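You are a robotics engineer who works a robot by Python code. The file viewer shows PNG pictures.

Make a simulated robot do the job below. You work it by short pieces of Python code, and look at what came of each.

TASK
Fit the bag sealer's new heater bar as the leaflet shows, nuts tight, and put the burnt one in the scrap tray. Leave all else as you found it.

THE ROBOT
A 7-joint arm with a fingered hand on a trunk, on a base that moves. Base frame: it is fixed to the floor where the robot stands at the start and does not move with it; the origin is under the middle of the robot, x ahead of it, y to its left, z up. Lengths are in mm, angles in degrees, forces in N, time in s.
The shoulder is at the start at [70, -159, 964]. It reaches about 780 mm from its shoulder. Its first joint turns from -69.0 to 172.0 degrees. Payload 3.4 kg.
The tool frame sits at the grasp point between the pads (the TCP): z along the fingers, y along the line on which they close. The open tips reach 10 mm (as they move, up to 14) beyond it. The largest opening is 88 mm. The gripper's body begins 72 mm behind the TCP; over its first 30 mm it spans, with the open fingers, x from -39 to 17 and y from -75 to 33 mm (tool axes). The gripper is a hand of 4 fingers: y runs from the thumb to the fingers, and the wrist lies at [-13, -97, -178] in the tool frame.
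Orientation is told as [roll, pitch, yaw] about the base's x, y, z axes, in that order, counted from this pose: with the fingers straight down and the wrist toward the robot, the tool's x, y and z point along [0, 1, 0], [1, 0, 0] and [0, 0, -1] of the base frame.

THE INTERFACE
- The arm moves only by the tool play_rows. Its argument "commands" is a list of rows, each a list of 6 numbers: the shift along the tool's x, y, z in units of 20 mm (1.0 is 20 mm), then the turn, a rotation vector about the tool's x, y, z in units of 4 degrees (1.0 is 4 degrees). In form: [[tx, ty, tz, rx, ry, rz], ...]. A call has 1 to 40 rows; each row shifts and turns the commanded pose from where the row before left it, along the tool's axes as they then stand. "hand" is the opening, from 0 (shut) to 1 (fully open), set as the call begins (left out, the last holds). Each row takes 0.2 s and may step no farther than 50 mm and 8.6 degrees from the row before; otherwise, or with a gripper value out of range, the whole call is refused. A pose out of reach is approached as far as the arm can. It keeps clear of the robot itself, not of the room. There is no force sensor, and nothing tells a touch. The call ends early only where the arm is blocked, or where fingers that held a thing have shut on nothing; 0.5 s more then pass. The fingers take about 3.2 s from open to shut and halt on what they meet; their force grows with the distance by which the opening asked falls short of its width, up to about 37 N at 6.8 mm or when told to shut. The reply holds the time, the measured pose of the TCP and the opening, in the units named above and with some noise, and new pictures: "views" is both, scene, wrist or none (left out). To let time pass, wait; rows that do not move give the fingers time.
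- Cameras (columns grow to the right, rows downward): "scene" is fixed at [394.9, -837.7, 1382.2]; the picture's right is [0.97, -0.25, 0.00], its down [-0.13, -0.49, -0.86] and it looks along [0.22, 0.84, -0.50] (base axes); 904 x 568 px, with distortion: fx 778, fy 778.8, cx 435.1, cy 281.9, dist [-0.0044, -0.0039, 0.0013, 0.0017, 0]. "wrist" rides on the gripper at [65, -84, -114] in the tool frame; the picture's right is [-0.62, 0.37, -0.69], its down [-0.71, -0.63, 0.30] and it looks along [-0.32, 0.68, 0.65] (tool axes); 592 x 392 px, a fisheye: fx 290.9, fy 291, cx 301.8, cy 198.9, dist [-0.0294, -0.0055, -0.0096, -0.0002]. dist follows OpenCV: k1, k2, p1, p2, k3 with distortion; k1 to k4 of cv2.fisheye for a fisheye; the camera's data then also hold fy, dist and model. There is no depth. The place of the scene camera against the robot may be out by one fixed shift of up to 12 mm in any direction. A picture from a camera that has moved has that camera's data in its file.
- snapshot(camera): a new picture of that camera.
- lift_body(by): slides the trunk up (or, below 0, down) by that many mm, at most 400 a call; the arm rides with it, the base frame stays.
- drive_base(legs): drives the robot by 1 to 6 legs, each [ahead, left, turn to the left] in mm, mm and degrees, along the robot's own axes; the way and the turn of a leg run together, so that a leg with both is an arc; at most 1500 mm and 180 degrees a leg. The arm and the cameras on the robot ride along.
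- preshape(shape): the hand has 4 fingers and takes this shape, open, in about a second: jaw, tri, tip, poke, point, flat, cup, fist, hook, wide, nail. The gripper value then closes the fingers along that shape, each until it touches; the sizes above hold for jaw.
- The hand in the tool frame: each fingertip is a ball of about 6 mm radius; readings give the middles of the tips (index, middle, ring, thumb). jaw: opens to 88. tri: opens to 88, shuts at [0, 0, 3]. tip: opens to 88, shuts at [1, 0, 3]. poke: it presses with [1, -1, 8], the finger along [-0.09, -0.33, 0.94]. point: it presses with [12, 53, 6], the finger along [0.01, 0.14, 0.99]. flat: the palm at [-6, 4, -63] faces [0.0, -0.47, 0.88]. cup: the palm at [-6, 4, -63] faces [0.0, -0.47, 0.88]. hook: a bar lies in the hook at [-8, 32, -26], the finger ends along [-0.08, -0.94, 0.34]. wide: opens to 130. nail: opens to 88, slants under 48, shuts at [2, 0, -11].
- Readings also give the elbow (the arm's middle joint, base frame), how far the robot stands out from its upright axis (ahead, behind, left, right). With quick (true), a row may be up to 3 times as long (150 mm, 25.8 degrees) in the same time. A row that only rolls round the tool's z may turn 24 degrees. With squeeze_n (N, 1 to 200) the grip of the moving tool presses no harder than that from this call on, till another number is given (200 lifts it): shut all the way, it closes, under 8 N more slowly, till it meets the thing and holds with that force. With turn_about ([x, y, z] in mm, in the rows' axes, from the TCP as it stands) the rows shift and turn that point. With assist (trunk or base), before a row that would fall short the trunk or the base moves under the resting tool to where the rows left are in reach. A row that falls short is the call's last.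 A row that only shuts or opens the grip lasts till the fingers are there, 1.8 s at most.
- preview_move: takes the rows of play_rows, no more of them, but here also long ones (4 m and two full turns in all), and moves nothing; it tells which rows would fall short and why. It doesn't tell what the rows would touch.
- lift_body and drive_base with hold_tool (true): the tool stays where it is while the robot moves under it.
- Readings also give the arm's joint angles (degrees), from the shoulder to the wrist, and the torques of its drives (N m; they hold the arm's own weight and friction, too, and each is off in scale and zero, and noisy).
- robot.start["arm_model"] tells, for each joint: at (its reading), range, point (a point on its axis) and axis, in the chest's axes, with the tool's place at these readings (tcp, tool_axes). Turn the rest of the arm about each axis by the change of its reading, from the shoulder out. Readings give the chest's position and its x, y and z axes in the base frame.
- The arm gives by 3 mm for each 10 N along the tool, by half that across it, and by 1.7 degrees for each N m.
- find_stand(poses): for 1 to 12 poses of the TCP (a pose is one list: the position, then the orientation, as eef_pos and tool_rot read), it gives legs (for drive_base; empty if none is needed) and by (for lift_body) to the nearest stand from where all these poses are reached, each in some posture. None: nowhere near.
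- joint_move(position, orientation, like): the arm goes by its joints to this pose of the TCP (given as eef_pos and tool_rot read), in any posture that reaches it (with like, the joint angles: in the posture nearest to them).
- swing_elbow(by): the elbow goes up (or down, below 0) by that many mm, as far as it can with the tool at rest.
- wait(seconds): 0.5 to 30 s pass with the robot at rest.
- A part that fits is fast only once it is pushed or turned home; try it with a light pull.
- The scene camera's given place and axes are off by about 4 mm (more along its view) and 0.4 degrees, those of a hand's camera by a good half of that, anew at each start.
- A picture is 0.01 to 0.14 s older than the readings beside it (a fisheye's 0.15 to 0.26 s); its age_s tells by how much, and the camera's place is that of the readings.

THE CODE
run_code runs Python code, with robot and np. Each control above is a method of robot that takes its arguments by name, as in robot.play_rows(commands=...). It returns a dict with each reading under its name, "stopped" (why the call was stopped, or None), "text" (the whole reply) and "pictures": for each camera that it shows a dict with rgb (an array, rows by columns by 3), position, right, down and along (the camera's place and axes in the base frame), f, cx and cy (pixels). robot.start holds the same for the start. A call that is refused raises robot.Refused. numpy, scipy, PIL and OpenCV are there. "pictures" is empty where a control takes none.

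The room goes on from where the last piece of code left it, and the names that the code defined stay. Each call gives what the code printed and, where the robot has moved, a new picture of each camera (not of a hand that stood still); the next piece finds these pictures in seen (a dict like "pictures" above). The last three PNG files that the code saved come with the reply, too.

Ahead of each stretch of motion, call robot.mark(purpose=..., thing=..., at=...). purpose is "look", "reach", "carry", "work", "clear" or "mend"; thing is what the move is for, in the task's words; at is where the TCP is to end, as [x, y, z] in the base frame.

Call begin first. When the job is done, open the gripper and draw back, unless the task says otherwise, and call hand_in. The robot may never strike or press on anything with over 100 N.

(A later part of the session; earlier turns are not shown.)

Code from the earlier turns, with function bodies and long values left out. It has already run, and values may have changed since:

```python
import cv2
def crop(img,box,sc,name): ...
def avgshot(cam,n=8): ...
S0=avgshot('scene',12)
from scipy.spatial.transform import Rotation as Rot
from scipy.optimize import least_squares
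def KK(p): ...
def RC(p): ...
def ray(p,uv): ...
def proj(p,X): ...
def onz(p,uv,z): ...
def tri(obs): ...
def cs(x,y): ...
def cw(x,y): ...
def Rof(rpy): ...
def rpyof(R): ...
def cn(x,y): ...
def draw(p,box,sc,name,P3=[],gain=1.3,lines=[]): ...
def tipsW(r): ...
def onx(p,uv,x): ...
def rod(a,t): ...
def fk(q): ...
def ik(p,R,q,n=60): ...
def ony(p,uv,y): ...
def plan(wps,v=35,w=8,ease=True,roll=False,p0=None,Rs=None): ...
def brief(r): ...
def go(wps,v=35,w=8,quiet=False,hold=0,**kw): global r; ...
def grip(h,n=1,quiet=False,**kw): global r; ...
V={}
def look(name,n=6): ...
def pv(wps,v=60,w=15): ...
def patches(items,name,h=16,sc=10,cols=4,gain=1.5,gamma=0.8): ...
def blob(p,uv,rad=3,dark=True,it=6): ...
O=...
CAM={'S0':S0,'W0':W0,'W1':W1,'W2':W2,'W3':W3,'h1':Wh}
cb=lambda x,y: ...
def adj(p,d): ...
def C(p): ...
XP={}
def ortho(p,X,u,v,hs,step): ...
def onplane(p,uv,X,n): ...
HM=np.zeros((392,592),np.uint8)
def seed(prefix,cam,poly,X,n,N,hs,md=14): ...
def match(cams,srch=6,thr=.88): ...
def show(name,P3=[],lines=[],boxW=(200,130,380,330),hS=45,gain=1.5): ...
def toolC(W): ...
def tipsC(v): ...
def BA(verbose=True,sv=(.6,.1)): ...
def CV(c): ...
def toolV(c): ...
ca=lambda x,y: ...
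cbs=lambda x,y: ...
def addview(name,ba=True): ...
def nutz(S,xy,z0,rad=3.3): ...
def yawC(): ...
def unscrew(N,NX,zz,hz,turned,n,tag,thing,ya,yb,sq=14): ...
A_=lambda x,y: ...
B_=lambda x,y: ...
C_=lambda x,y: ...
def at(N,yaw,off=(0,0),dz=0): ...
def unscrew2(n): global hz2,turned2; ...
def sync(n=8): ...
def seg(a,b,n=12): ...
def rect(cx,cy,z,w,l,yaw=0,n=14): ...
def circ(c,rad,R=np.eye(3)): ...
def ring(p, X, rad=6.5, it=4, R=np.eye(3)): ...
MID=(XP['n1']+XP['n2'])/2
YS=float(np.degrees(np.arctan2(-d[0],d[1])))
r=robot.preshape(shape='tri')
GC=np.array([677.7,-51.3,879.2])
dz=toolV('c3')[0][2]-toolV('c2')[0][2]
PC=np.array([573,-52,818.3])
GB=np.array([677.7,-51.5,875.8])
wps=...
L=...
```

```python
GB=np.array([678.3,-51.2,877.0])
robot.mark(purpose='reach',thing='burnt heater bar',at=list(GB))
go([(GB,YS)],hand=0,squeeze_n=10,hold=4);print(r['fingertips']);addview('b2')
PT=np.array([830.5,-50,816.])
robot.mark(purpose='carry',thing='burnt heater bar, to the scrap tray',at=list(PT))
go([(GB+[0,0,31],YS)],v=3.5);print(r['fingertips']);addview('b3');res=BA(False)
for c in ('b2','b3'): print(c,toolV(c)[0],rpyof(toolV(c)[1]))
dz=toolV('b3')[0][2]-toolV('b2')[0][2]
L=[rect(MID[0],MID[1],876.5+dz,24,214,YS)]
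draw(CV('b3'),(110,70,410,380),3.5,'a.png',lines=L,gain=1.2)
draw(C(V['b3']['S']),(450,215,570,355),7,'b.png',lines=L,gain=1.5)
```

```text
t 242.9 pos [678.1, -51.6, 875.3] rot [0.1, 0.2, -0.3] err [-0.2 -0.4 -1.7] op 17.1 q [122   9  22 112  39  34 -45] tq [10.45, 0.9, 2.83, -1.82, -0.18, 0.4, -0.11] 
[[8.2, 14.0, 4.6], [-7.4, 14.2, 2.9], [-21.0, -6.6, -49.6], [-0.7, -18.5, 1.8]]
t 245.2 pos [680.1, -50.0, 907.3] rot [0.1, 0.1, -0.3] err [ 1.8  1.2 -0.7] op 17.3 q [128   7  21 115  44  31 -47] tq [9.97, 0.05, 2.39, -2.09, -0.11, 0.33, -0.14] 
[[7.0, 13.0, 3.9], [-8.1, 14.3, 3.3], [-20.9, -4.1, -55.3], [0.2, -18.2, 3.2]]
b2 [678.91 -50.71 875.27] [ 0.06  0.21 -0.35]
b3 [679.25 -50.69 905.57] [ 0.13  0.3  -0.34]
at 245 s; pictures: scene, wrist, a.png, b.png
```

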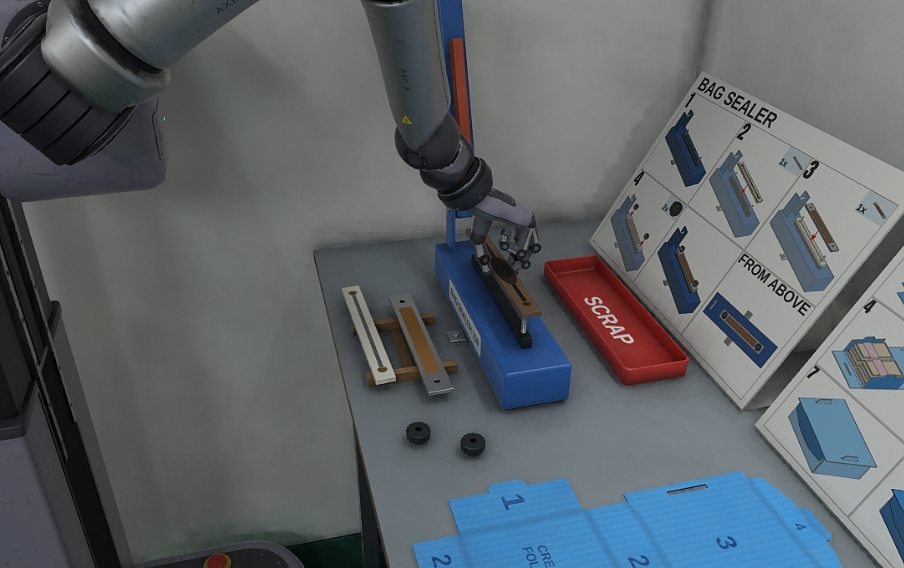

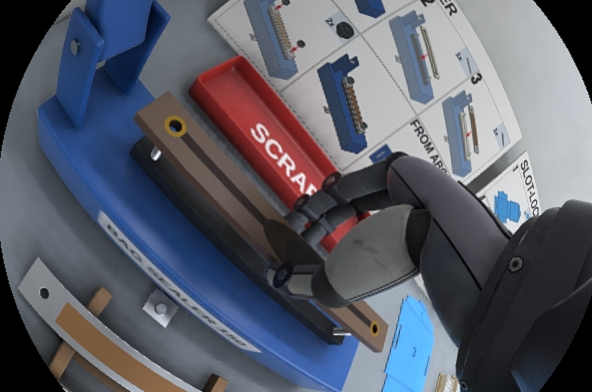

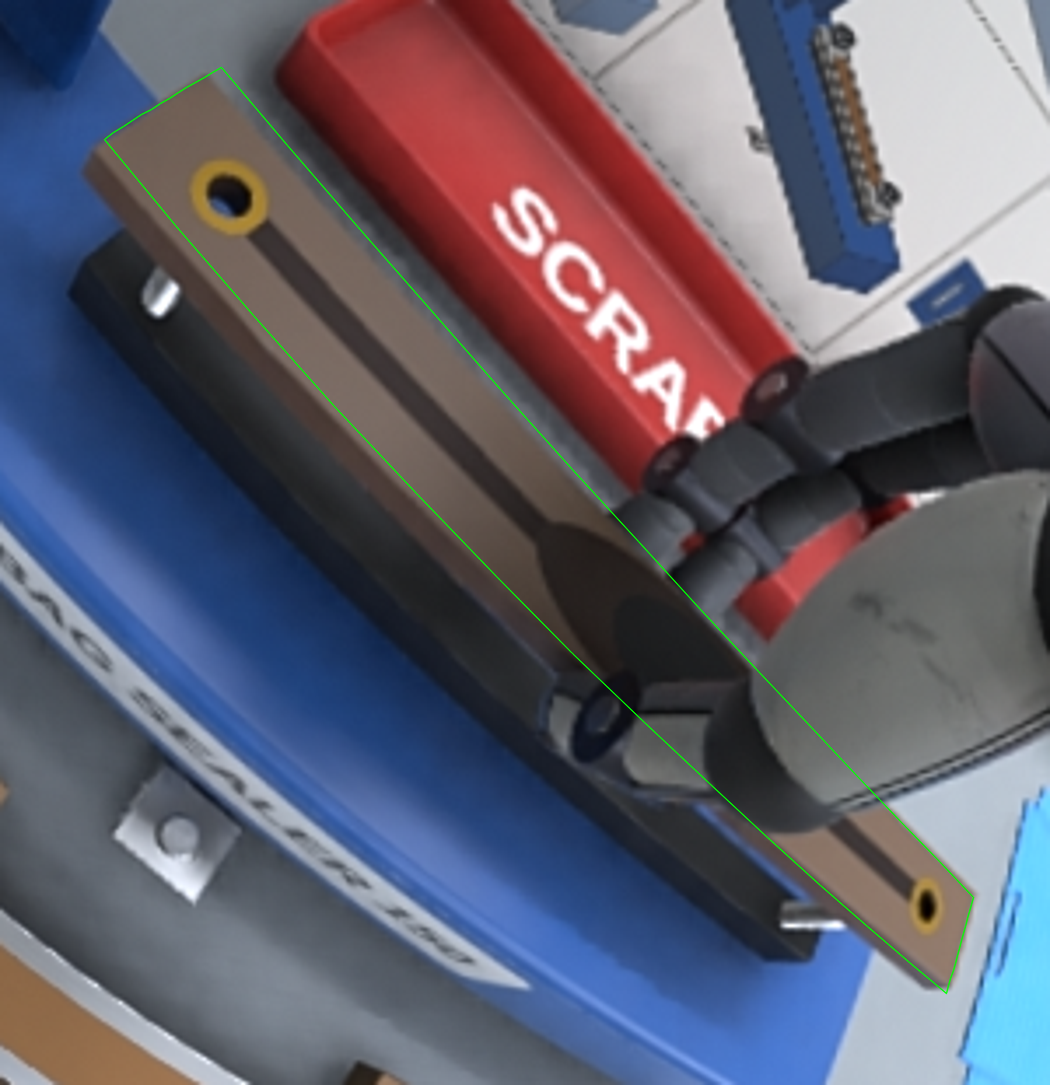

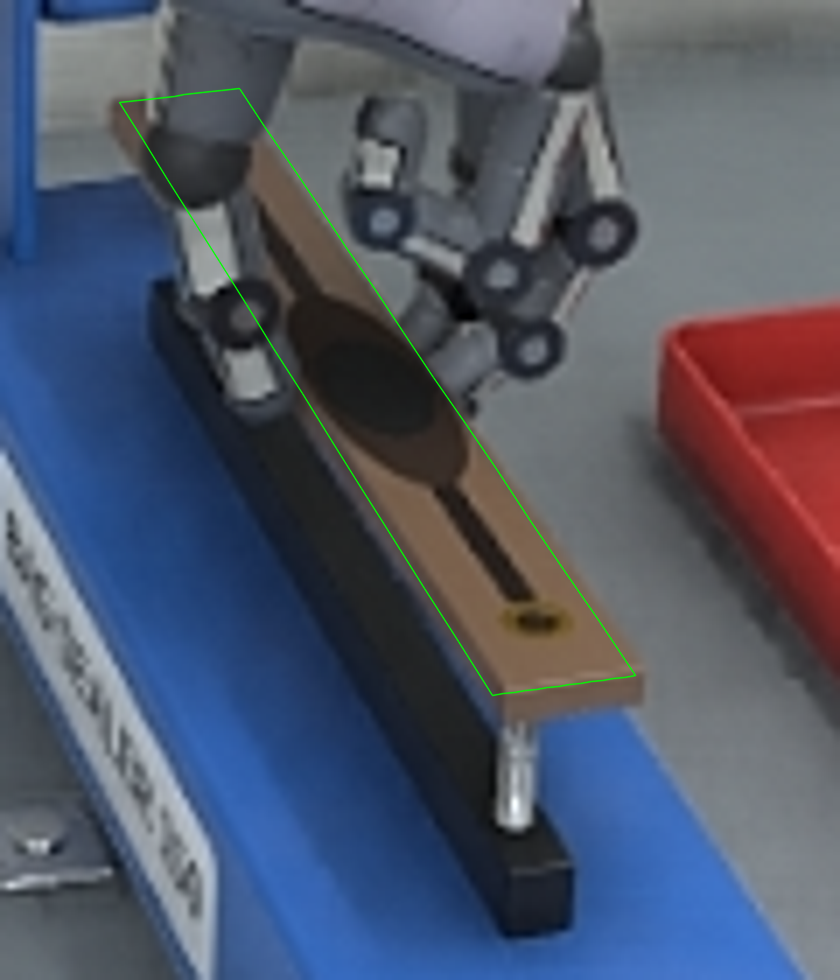

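```python
print([XP[n].round(1) for n in XP if n[0]=='T'])
wps=[(GB+[12,0,35],YS),((770,-50,905),-1),((822,-50,872),-1),(PT+[0,0,28],-1),(PT+[0,0,6],-1),(PT,-1)]
print(pv(wps))
go(wps,v=[7,20,20,12,6,3],hold=1);print(r['fingertips']);addview('b4');res=BA(False);print(toolV('b4')[0])
draw(CV('b4'),(110,70,410,380),3.5,'a.png',gain=1.2)
draw(C(V['b4']['S']),(535,240,700,395),6,'b.png',gain=1.5)
```

```text
[array([ 835.8, -105.6,  804.8]), array([837.7, -59.2, 804.9]), array([838.2,   2.2, 804.8]), array([821.6, -90.5, 804.8]), array([839.6, -39.5, 804.8])]
(8, 'every row is in reach')
t 250.2 pos [831.4, -50.0, 815.3] rot [0.1, 0.1, -0.9] err [ 0.9  0.  -0.7] op 17.1 q [ 98  -4  12  59  94  13 -97] tq [13.58, -0.18, 1.15, -3.83, -0.2, -0.06, -0.09] 
[[7.0, 13.0, 3.9], [-8.1, 14.3, 3.3], [-20.9, -4.1, -55.3], [0.4, -18.3, 3.4]]
[830.23 -48.94 814.94]
at 250 s; pictures: scene, wrist, a.png, b.png
```

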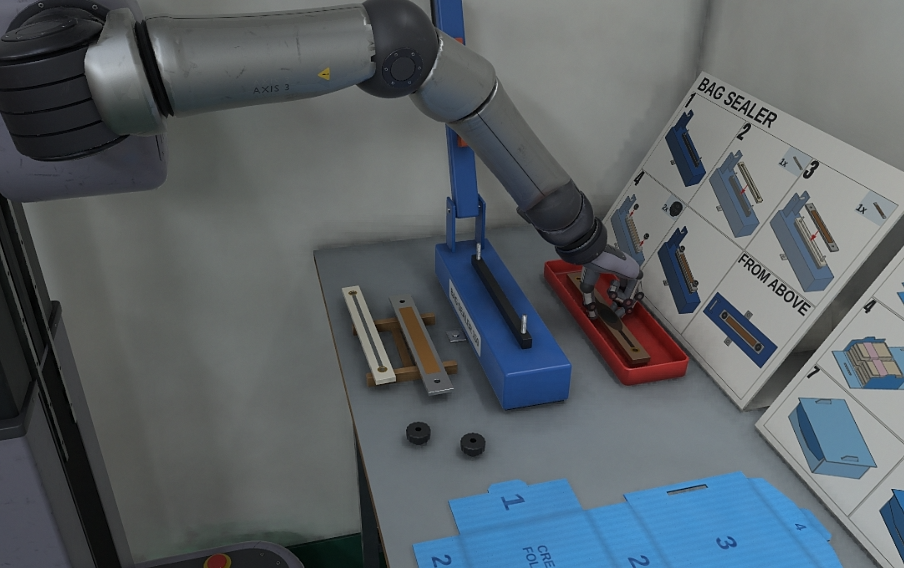

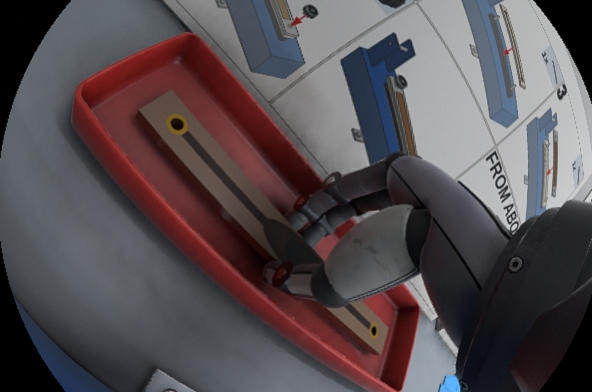

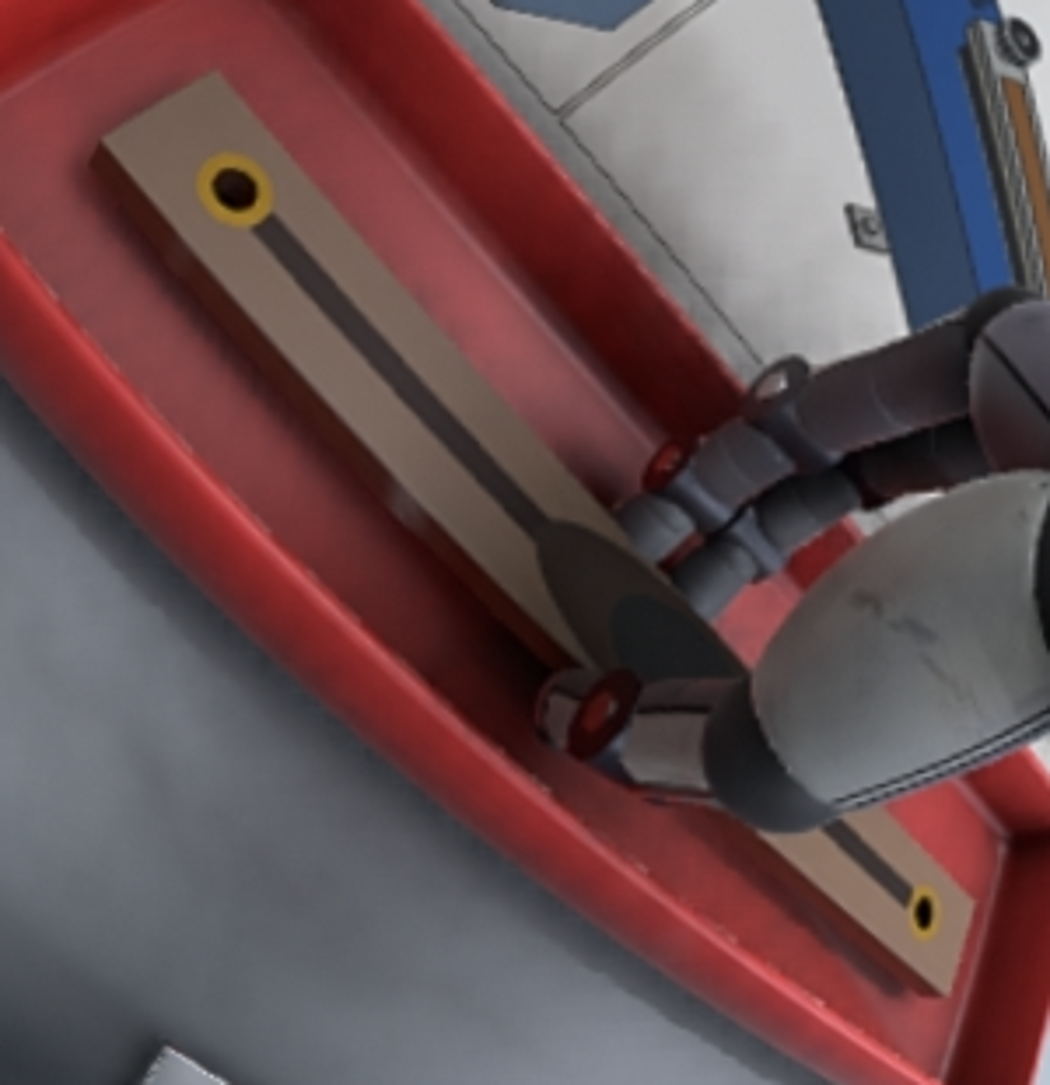

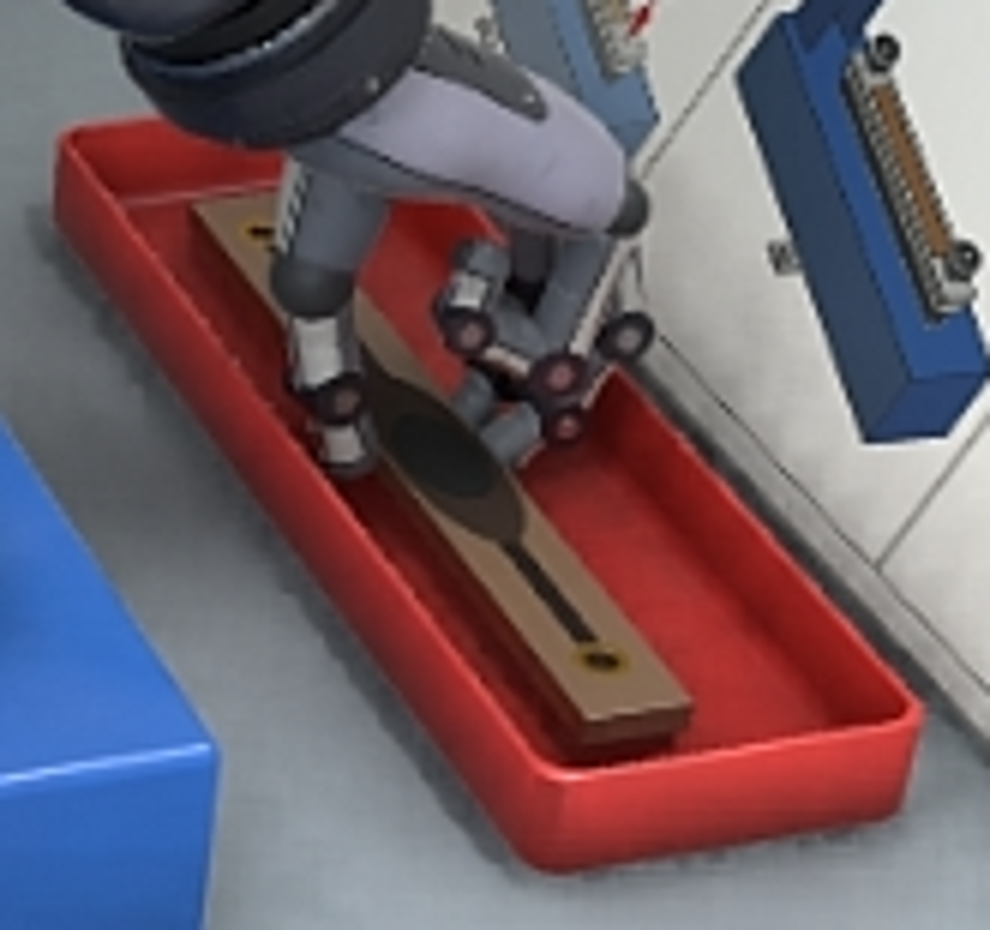

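```python
robot.mark(purpose='clear',thing='burnt heater bar',at=list(PT+[0,0,35]))
grip(0.36);look('b5',4)
O[('newhole','c4')]=ring(CV('c4'),XP['newhole']);O[('newhole2','c4')]=ring(CV('c4'),XP['newhole2'])
seed('B','g1',[(28,105),(36,103),(85,190),(165,275),(150,280),(70,190)],[638.5,-50,830],[-1,0.01,0],10,9,10)
match([c for c in CAM if c[0] not in 'WS'],srch=4);res=BA()
NB=(XP['newhole']+XP['newhole2'])/2;d=XP['newhole2']-XP['newhole'];YB=float(np.degrees(np.arctan2(-d[0],d[1])));print(NB,YB,np.linalg.norm(d),XP['n1'],XP['n2'])
GN=np.array([NB[0]+.8,NB[1]-4.2,822.3])
wps=[(PT+[0,0,35],-1),((800,-48,895),-1),((730,-45,922),0),((640,-38,920),0),((585,-30,880),1),((540,-24,853),YB),(GN+[3,0,22],YB),(GN+[0,0,14],YB)]
print(pv(wps+[(GN,YB)]))
patches([('tray',V['b5']['S'],(615,325)),('tray',V['b4']['S'],(615,325))],'a.png',h=70,sc=4,cols=2)
```

```text
t 251.9 pos [831.2, -50.4, 815.5] rot [0.0, 0.1, -0.8] err [ 0.7 -0.4 -0.5] op 31.2 q [ 98  -4  12  59  94  13 -97] tq [12.86, 0.09, 1.51, -3.97, -0.09, 0.05, -0.09] 
   tips [[6.7, 20.9, 2.6], [-7.8, 20.3, 3.4], [-20.8, -4.8, -47.3], [-0.2, -23.2, 2.9]]
he [-2.85  1.69 -5.24 -0.04  0.01 -0.15] +- [0.52 0.39 0.58 0.08 0.06 0.06] 
sc [-3.44  3.88  4.71 -0.44  0.1   0.04] +- [1.36 1.1  1.51 0.06 0.08 0.07] n 746 median px 0.05 hand res [-0.7 -0.3 -0.7  0.2  0.2 -0.5 -0.2 -0.7]
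  S0 72 0.06
  h1 52 0.05 [ 0.05 -0.2  -0.65] [ 0.07 -0.01 -0.06]
  W3 48 0.05 [ 0.45  2.25 -1.13] [ 0.02  0.04 -0.06]
  W2 47 0.06 [-3.78  1.01  0.83] [-0.   -0.18 -0.11]
  W1 43 0.06 [-0.66  0.88 -0.45] [-0.04 -0.02 -0.1 ]
  W0 47 0.07 [ 0.7   1.17 -1.41] [-0.01 -0.09 -0.03]
  g1 44 0.03 [0.29 0.34 1.15] [0.01 0.05 0.02]
  h2 22 0.04 [ 1.08 -0.44  1.03] [-0.06 -0.1   0.07]
  t1 10 0.16 [-0.52 -0.04 -0.23] [-0.01  0.05  0.02]
  g2 42 0.04 [ 0.45  0.02 -0.  ] [-0.05  0.02  0.06]
  p1 7 0.13 [-0.33 -0.21  0.67] [-0.04  0.06  0.18]
  p2 9 0.1 [-0.82 -0.88 -0.44] [ 0.   -0.03 -0.11]
  ub820 2 1.01 [0.09 1.09 0.4 ] [ 0.04  0.04 -0.15]
  ub1645 2 0.12 [-0.19  0.32  0.14] [ 0.05  0.02 -0.  ]
  t3 5 0.29 [ 0.53  0.11 -0.59] [-0.03 -0.08 -0.02]
  c4 33 0.06 [ 1.72 -1.13  0.08] [-0.17 -0.07  0.03]
  t4 41 0.05 [ 0.81  0.05 -0.6 ] [0.1  0.03 0.  ]
  c1 33 0.05 [0.43 0.63 0.73] [ 0.02 -0.11 -0.02]
  c2 30 0.04 [-0.27 -0.34 -0.21] [ 0.06  0.04 -0.05]
  c3 29 0.05 [-0.07 -0.75 -1.51] [ 0.06  0.1  -0.04]
  b1 26 0.07 [-0.48  0.89  1.25] [ 0.01 -0.16  0.06]
  b2 30 0.04 [-0.91  0.89  0.27] [0.01 0.03 0.03]
  g3 29 0.05 [-0.68 -0.71  1.28] [-0.07 -0.08 -0.03]
  b3 29 0.06 [-0.52  0.04 -1.39] [ 0.01  0.14 -0.  ]
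  b4 14 0.1 [-0.08  0.1  -1.09] [-0.04  0.1   0.07]
[513.17 -17.66 822.12] 1.8934714235425938 179.2454233258258 [ 676.76 -140.83  897.37] [678.6   38.64 897.21]
(12, 'every row is in reach')
at 252 s; pictures: scene, wrist, a.png
```

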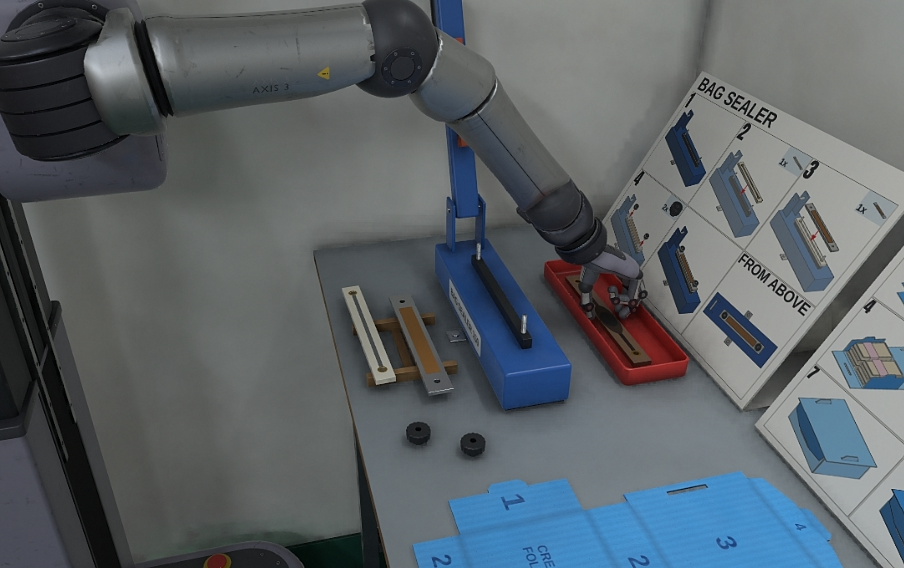

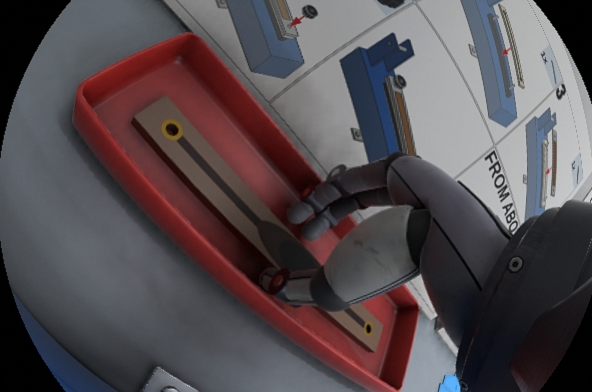

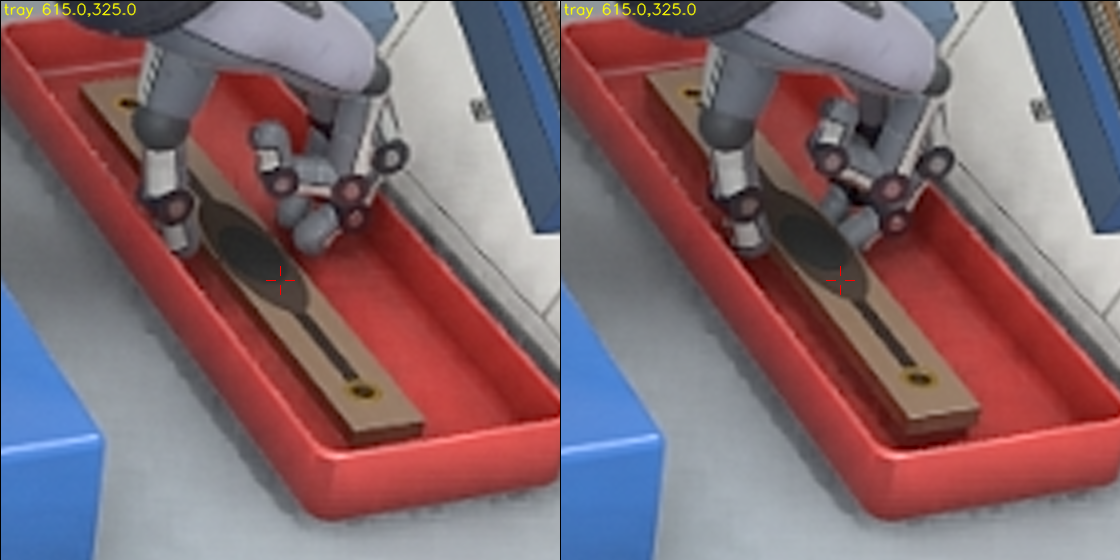

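```python
sync()
robot.mark(purpose='reach',thing='new heater bar',at=list(GN))
go([(PT+[0,0,35],-1),((800,-48,895),-1),((740,-45,920),0),((675,-42,922),0)],v=[12,28,33,33]);addview('s1')
go([((630,-37,912),0),((585,-30,880),1),((540,-24,853),YB),(GN+[3,0,22],YB),(GN+[0,0,12],YB),(GN,YB)],v=[24,28,27,14,6,4],hand=0.42,hold=1);print(r['fingertips'])
addview('n1v')
O[('newhole','n1v')]=ring(CV('n1v'),XP['newhole']);O[('newhole2','n1v')]=ring(CV('n1v'),XP['newhole2'])
res=BA(False);p,R=toolV('n1v');print(p,rpyof(R),[R.T@(XP[k]-p) for k in ('newhole','newhole2')]);sync()
L=[rect(NB[0],NB[1],z,24,214,YB) for z in (822.1,816.1)]
draw(CV('n1v'),(110,70,410,380),3.5,'a.png',tipsC(V['n1v']),lines=L,gain=1.2)
draw(C(V['n1v']['S']),(320,270,460,410),7,'b.png',tipsC(V['n1v']),lines=L,gain=1.5)
```

```text
sync [ 0.01 -0.19 -0.17] [ 0.04 -0.04  0.03]
t 254.4 pos [675.9, -41.5, 923.1] rot [0.0, 0.0, -0.1] err [0.9 0.5 1.1] op 31.4 q [131   6  22 116  48  31 -48] tq [9.59, 0.53, 2.54, -2.12, -0.11, 0.29, -0.13] 
t 257.6 pos [514.3, -22.9, 822.1] rot [0.0, 0.0, 1.9] err [ 0.3 -1.  -0.2] op 36.4 q [107   4  27 135  24  68 -24] tq [7.28, -0.01, 2.63, 0.92, -0.19, 0.54, -0.07] 
[[7.5, 23.9, 1.7], [-8.3, 25.4, 3.0], [-20.8, -4.8, -47.3], [-0.4, -25.3, 3.0]]
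[513.46 -22.36 822.24] [0.04 0.01 1.86] [array([-84.88,  -0.03,   0.38]), array([94.68, -0.29,  0.13])]
sync [-0.46 -0.43 -0.41] [ 0.01 -0.06  0.03]
at 258 s; pictures: scene, wrist, a.png, b.png
```

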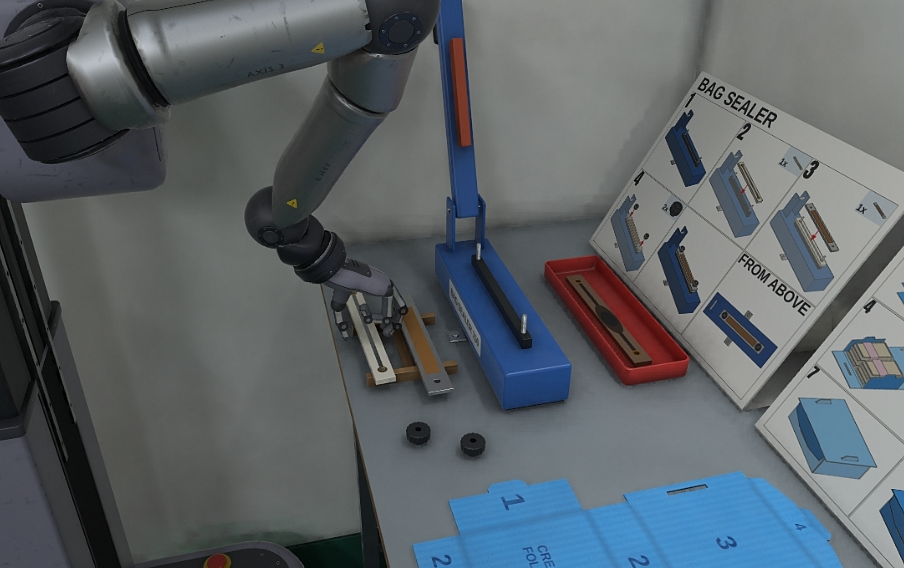

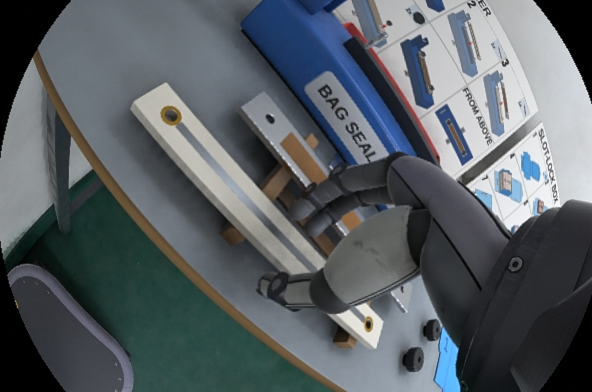

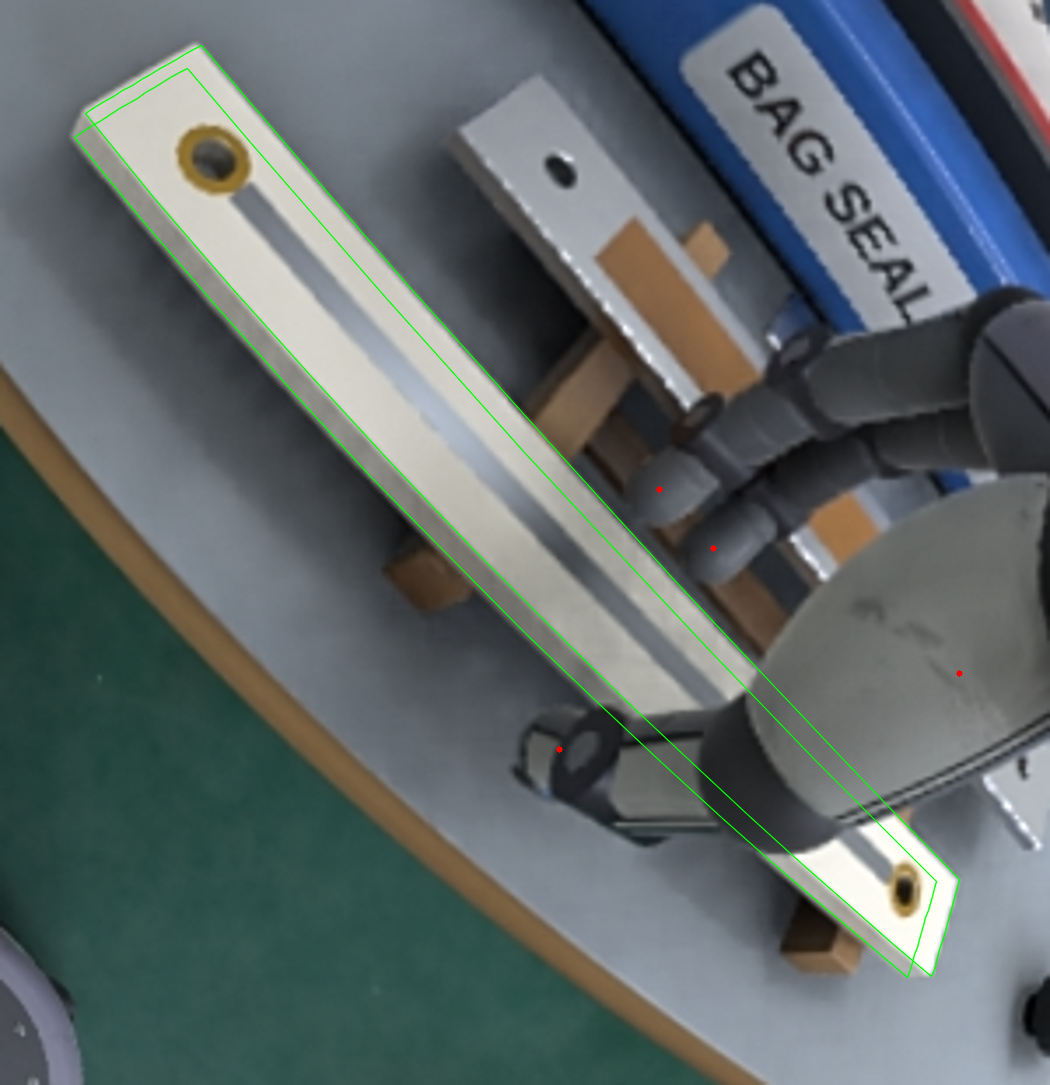

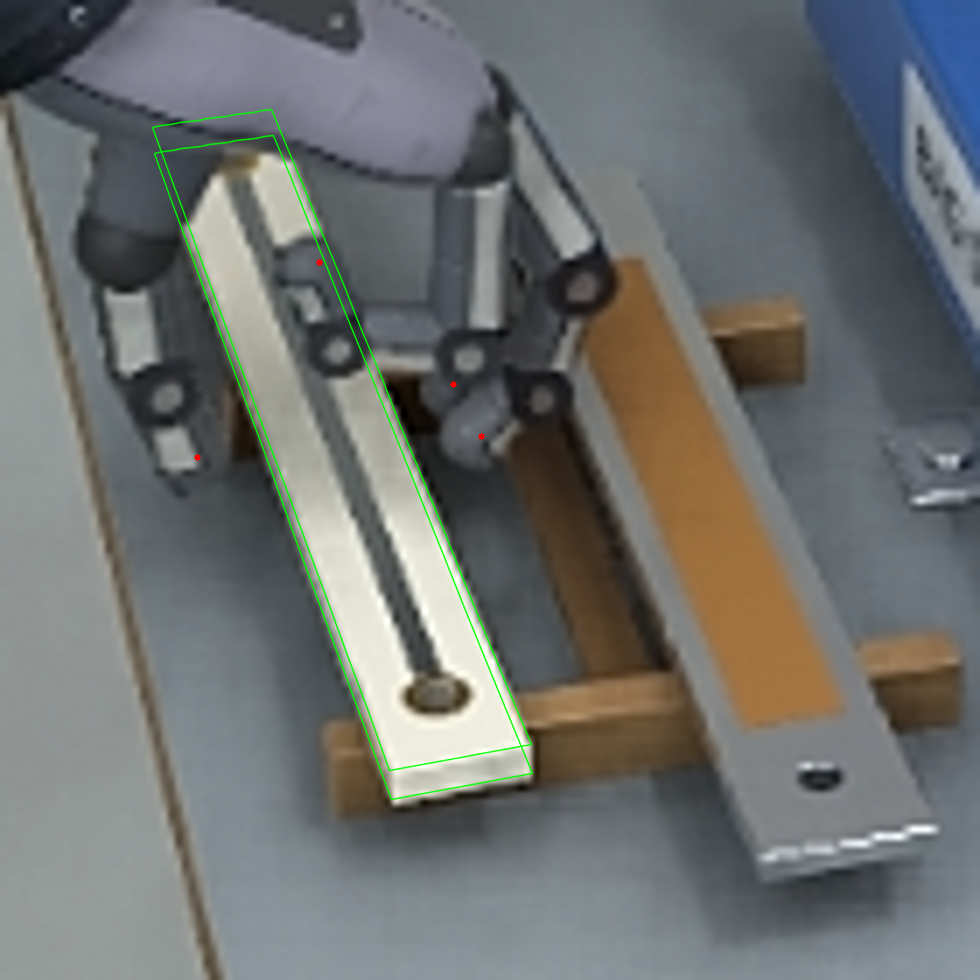

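```python
robot.mark(purpose='reach',thing='new heater bar',at=list(GN))
go([(GN+[0,0,.2],YB)],hand=0,squeeze_n=12,hold=4);print(r['fingertips']);look('n2v',4)
MID=(XP['n1']+XP['n2'])/2
HB=np.array([MID[0]+1,MID[1]-4.8,909.])
robot.mark(purpose='carry',thing='new heater bar, onto the studs',at=[HB[0],HB[1],876])
go([(GN+[0,0,6],YB),(GN+[6,0,22],YB)],v=[3,6]);print(r['fingertips']);look('n3v',4)
patches([(c,V[c]['W'],(270,220)) for c in ('n2v','n3v')],'a.png',h=150,sc=2,cols=2,gain=1.1)
patches([(c,V[c]['S'],(380,330)) for c in ('n2v','n3v')],'b.png',h=70,sc=4,cols=2,gain=1.3)
wps=[((545,-26,860),1.5),((590,-38,892),.5),((630,-50,913),YS),(HB+[-12,0,5],YS),(HB,YS)]
print(pv(wps))
```

```text
t 259.8 pos [513.6, -22.7, 823.0] rot [0.0, -0.1, 1.9] err [-0.4 -0.8  0.5] op 18.9 q [108   4  27 135  25  68 -24] tq [7.74, 0.53, 2.74, 1.24, -0.21, 0.45, -0.1] 
[[7.2, 15.5, 4.2], [-7.4, 15.6, 2.6], [-20.7, -5.5, -52.5], [0.2, -15.3, 1.5]]
t 261.4 pos [519.1, -21.0, 846.0] rot [0.0, 0.0, 1.9] err [-0.9  0.9  1.7] op 18.8 q [113   5  28 137  28  66 -26] tq [8.35, 0.07, 3.21, 0.44, -0.14, 0.56, -0.13] 
[[7.2, 15.5, 4.2], [-7.4, 15.6, 2.6], [-20.7, -4.0, -54.8], [0.1, -15.8, 2.0]]
(5, 'every row is in reach')
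at 261 s; pictures: scene, wrist, a.png, b.png
```

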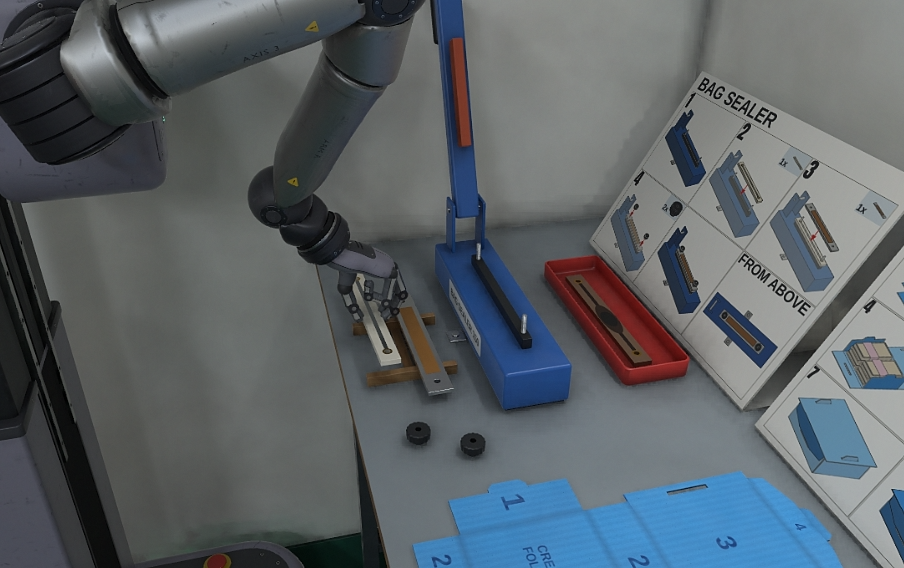

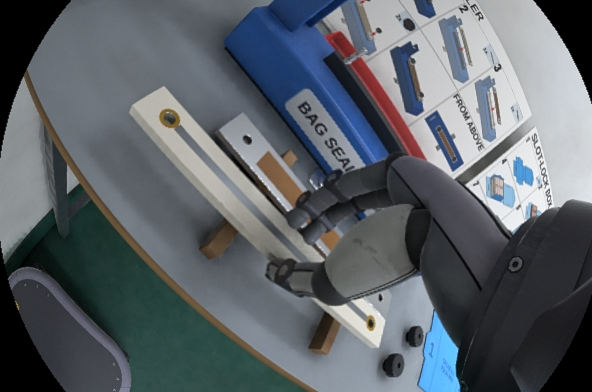

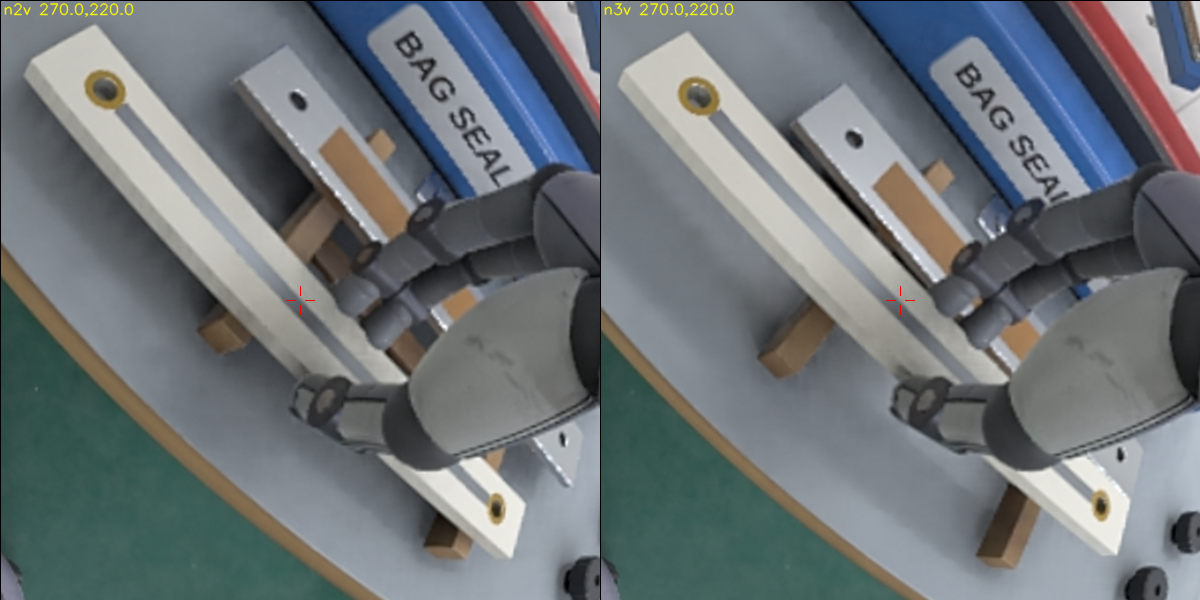

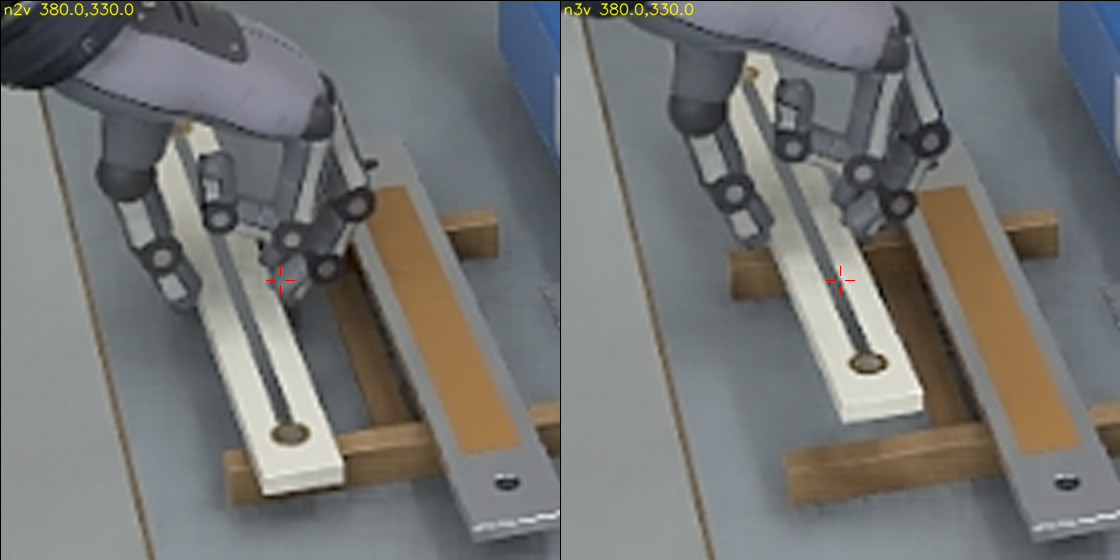

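```python
HB[2]=910
wps=[((545,-26,860),1.5),((590,-38,893),.5),((630,-50,915),YS),(HB+[-12,0,5],YS),(HB,YS)]
go(wps,v=[14,19,24,19,7],hold=1);print(r['fingertips']);addview('k1');res=BA(False);sync()
def samp(p,U): return cv2.remap(p['rgb'].astype(np.float32),U[...,0].astype(np.float32),U[...,1].astype(np.float32),cv2.INTER_CUBIC)
def model_edges(kind):
    E=[]
    def line(a,b,n):
        a=np.array(a,float);b=np.array(b,float)
        for t in np.linspace(.12,.88,n): E.append((a+(b-a)*t,(b-a)/np.linalg.norm(b-a)))
    def cir(c,rad,n,skip):
        for a in np.linspace(0,2*np.pi,n,endpoint=False):
            if skip and np.sin(a)*np.sign(c[1])<-.85: continue
            E.append((np.array(c)+[rad*np.cos(a),rad*np.sin(a),0],np.array([-np.sin(a),np.cos(a),0])))
    for sg in (-1,1):
        if kind=='bar':
            cir([0,sg*HL,0],RR_,20,True)
            for x in (-2,2): line([x,sg*30,0],[x,sg*84,0],8)
        else:
            line([-TW,sg*TL,.2],[TW,sg*TL,.2],10)
            for x in (-TW,TW): line([x,sg*25,.2],[x,sg*(TL+4),.2],14)
    return np.array([e[0] for e in E]),np.array([e[1] for e in E])
HL=89.8;RR_=6.0;TW=8.7;TL=73.5
def fitpart(kind,cams,X,R,rng=(4,2.5,1.5,1.2),verbose=True):
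    Pm,Tm=model_edges(kind);X=np.array(X,float);R=R.copy();Ri=R.copy()
    for rg in rng:
        obs=[]
        for p,sel in cams:
            P=X+Pm@R.T;U=proj(p,P);D=proj(p,P+.2*Tm@R.T)-U;N=np.c_[-D[:,1],D[:,0]];N/=np.linalg.norm(N,axis=1)[:,None]
            ss=np.arange(-rg,rg+.01,.1);Q=U[:,None]+ss[None,:,None]*N[:,None]
            a=samp(p,Q+.5*N[:,None]);b=samp(p,Q-.5*N[:,None])
            if kind=='bar': g=np.abs((a-b)[...,2])
            else:
                f_=lambda c:(c[...,0]-c[...,2]);g=np.abs(f_(a)-f_(b))
            j=g.argmax(1);ok=(j>0)&(j<len(ss)-1)&(g.max(1)>8)&sel(Pm)
            if p['model']=='fisheye': ok&=HM[np.clip(U[:,1].round().astype(int),0,391),np.clip(U[:,0].round().astype(int),0,591)]>0 if False else ((Pm[:,1]>0)|(Pm[:,1]<-64))
            obs.append((p,Pm[ok],Q[np.arange(len(j)),j][ok],N[ok]))
        def f(x):
            Rr=R@Rot.from_rotvec(np.radians(x[3:])).as_matrix()
            return np.r_[np.concatenate([((proj(p,X+x[:3]+M@Rr.T)-Q)*N).sum(1) for p,M,Q,N in obs]),np.degrees(Rot.from_matrix(Ri.T@Rr).as_rotvec())[1]*.1]
        so=least_squares(f,np.zeros(6),loss='cauchy',f_scale=.2*rg)
        X=X+so.x[:3];R=R@Rot.from_rotvec(np.radians(so.x[3:])).as_matrix()
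    if verbose: print('fit',X,Rot.from_matrix(R).as_euler('xyz',degrees=True),'n',[len(o[1]) for o in obs],'med',np.median(np.abs(so.fun)).round(2))
    return X,R
def partlines(kind,X,R):
    if kind=='bar': L=[rect(0,0,0,24,214)]+[circ([0,s_*HL,0],RR_) for s_ in (-1,1)]
    else: L=[rect(0,0,0,30,216),rect(0,0,0,2*TW,2*TL)]+[circ([0,s_*HL,0],3.7) for s_ in (-1,1)]
    return [X+l@R.T for l in L]
ST=[XP['n1'][:2].copy(),XP['n2'][:2].copy()]
def studlines(zb=870.5): return [circ([*s_,z],2.5) for s_ in ST for z in (zb,892.5)]
def showpart(c,kind,X,R,zb=870.5,gain=1.2):
    L=partlines(kind,X,R)+studlines(zb);W=CV(c);S=C(V[c]['S'])
    its=[(c,p,proj(p,(X+R@[0,s_*HL,0]+[*ST[s_>0],880])/2)[0],L) for p in (W,S) for s_ in (-1,1)]
    patches(its,'a.png',h=30,sc=9,cols=2,gain=gain)
p,R=toolV('k1');print(p,rpyof(R))
Wc=CV('k1');Sc=C(V['k1']['S'])
hn=tri([(Wc,ring(Wc,p+R@[-85,0,0])),(Sc,ring(Sc,p+R@[-85,0,-1]))]);print(hn)
o,d=ray(Wc,ring(Wc,p+R@[94.7,-1,2]));b=(o-hn[0])@d;t=-b+np.sqrt(b*b-((o-hn[0])@(o-hn[0])-(2*HL)**2));hf=o+t*d;print(hf)
ey=(hf-hn[0])/np.linalg.norm(hf-hn[0]);ex=np.cross(ey,[0,0,1]);ex/=np.linalg.norm(ex);Rb=np.c_[ex,ey,np.cross(ex,ey)]
ALL=lambda P:np.ones(len(P),bool);NEAR=lambda P:P[:,1]<0
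Xb,Rb=fitpart('bar',[(Wc,ALL),(Sc,lambda P:P[:,1]<55)],(hf+hn[0])/2,Rb,rng=(2,1.5,1.2))
showpart('k1','bar',Xb,Rb)
its=[(c,pp,proj(pp,[*s_,882])[0],studlines()) for c,pp in [('s1',CV('s1')),('S',C(V['n1v']['S']))] for s_ in ST]
patches(its,'b.png',h=22,sc=10,cols=2,gain=1.1)
```

```text
t 264.8 pos [678.5, -55.3, 910.2] rot [0.1, 0.0, -0.4] err [-0.1  0.6  0.2] op 18.7 q [129   9  21 116  44  32 -48] tq [9.94, -0.13, 3.09, -2.13, -0.18, 0.51, -0.06] 
[[8.2, 15.0, 2.5], [-7.4, 15.6, 2.6], [-20.7, -3.0, -55.9], [0.1, -15.8, 2.0]]
sync [ 0.63  0.19 -0.21] [0.07 0.11 0.13]
[678.72 -55.76 910.06] [ 0.09 -0.03 -0.5 ]
(array([ 678.68, -140.58,  909.39]), [0.01, 0.01])
[679.43  39.01 908.21]
fit [679.21 -50.79 908.67] [-0.36  1.32 -0.21] n [54, 38] med 0.2
at 265 s; pictures: scene, wrist, a.png, b.png
```

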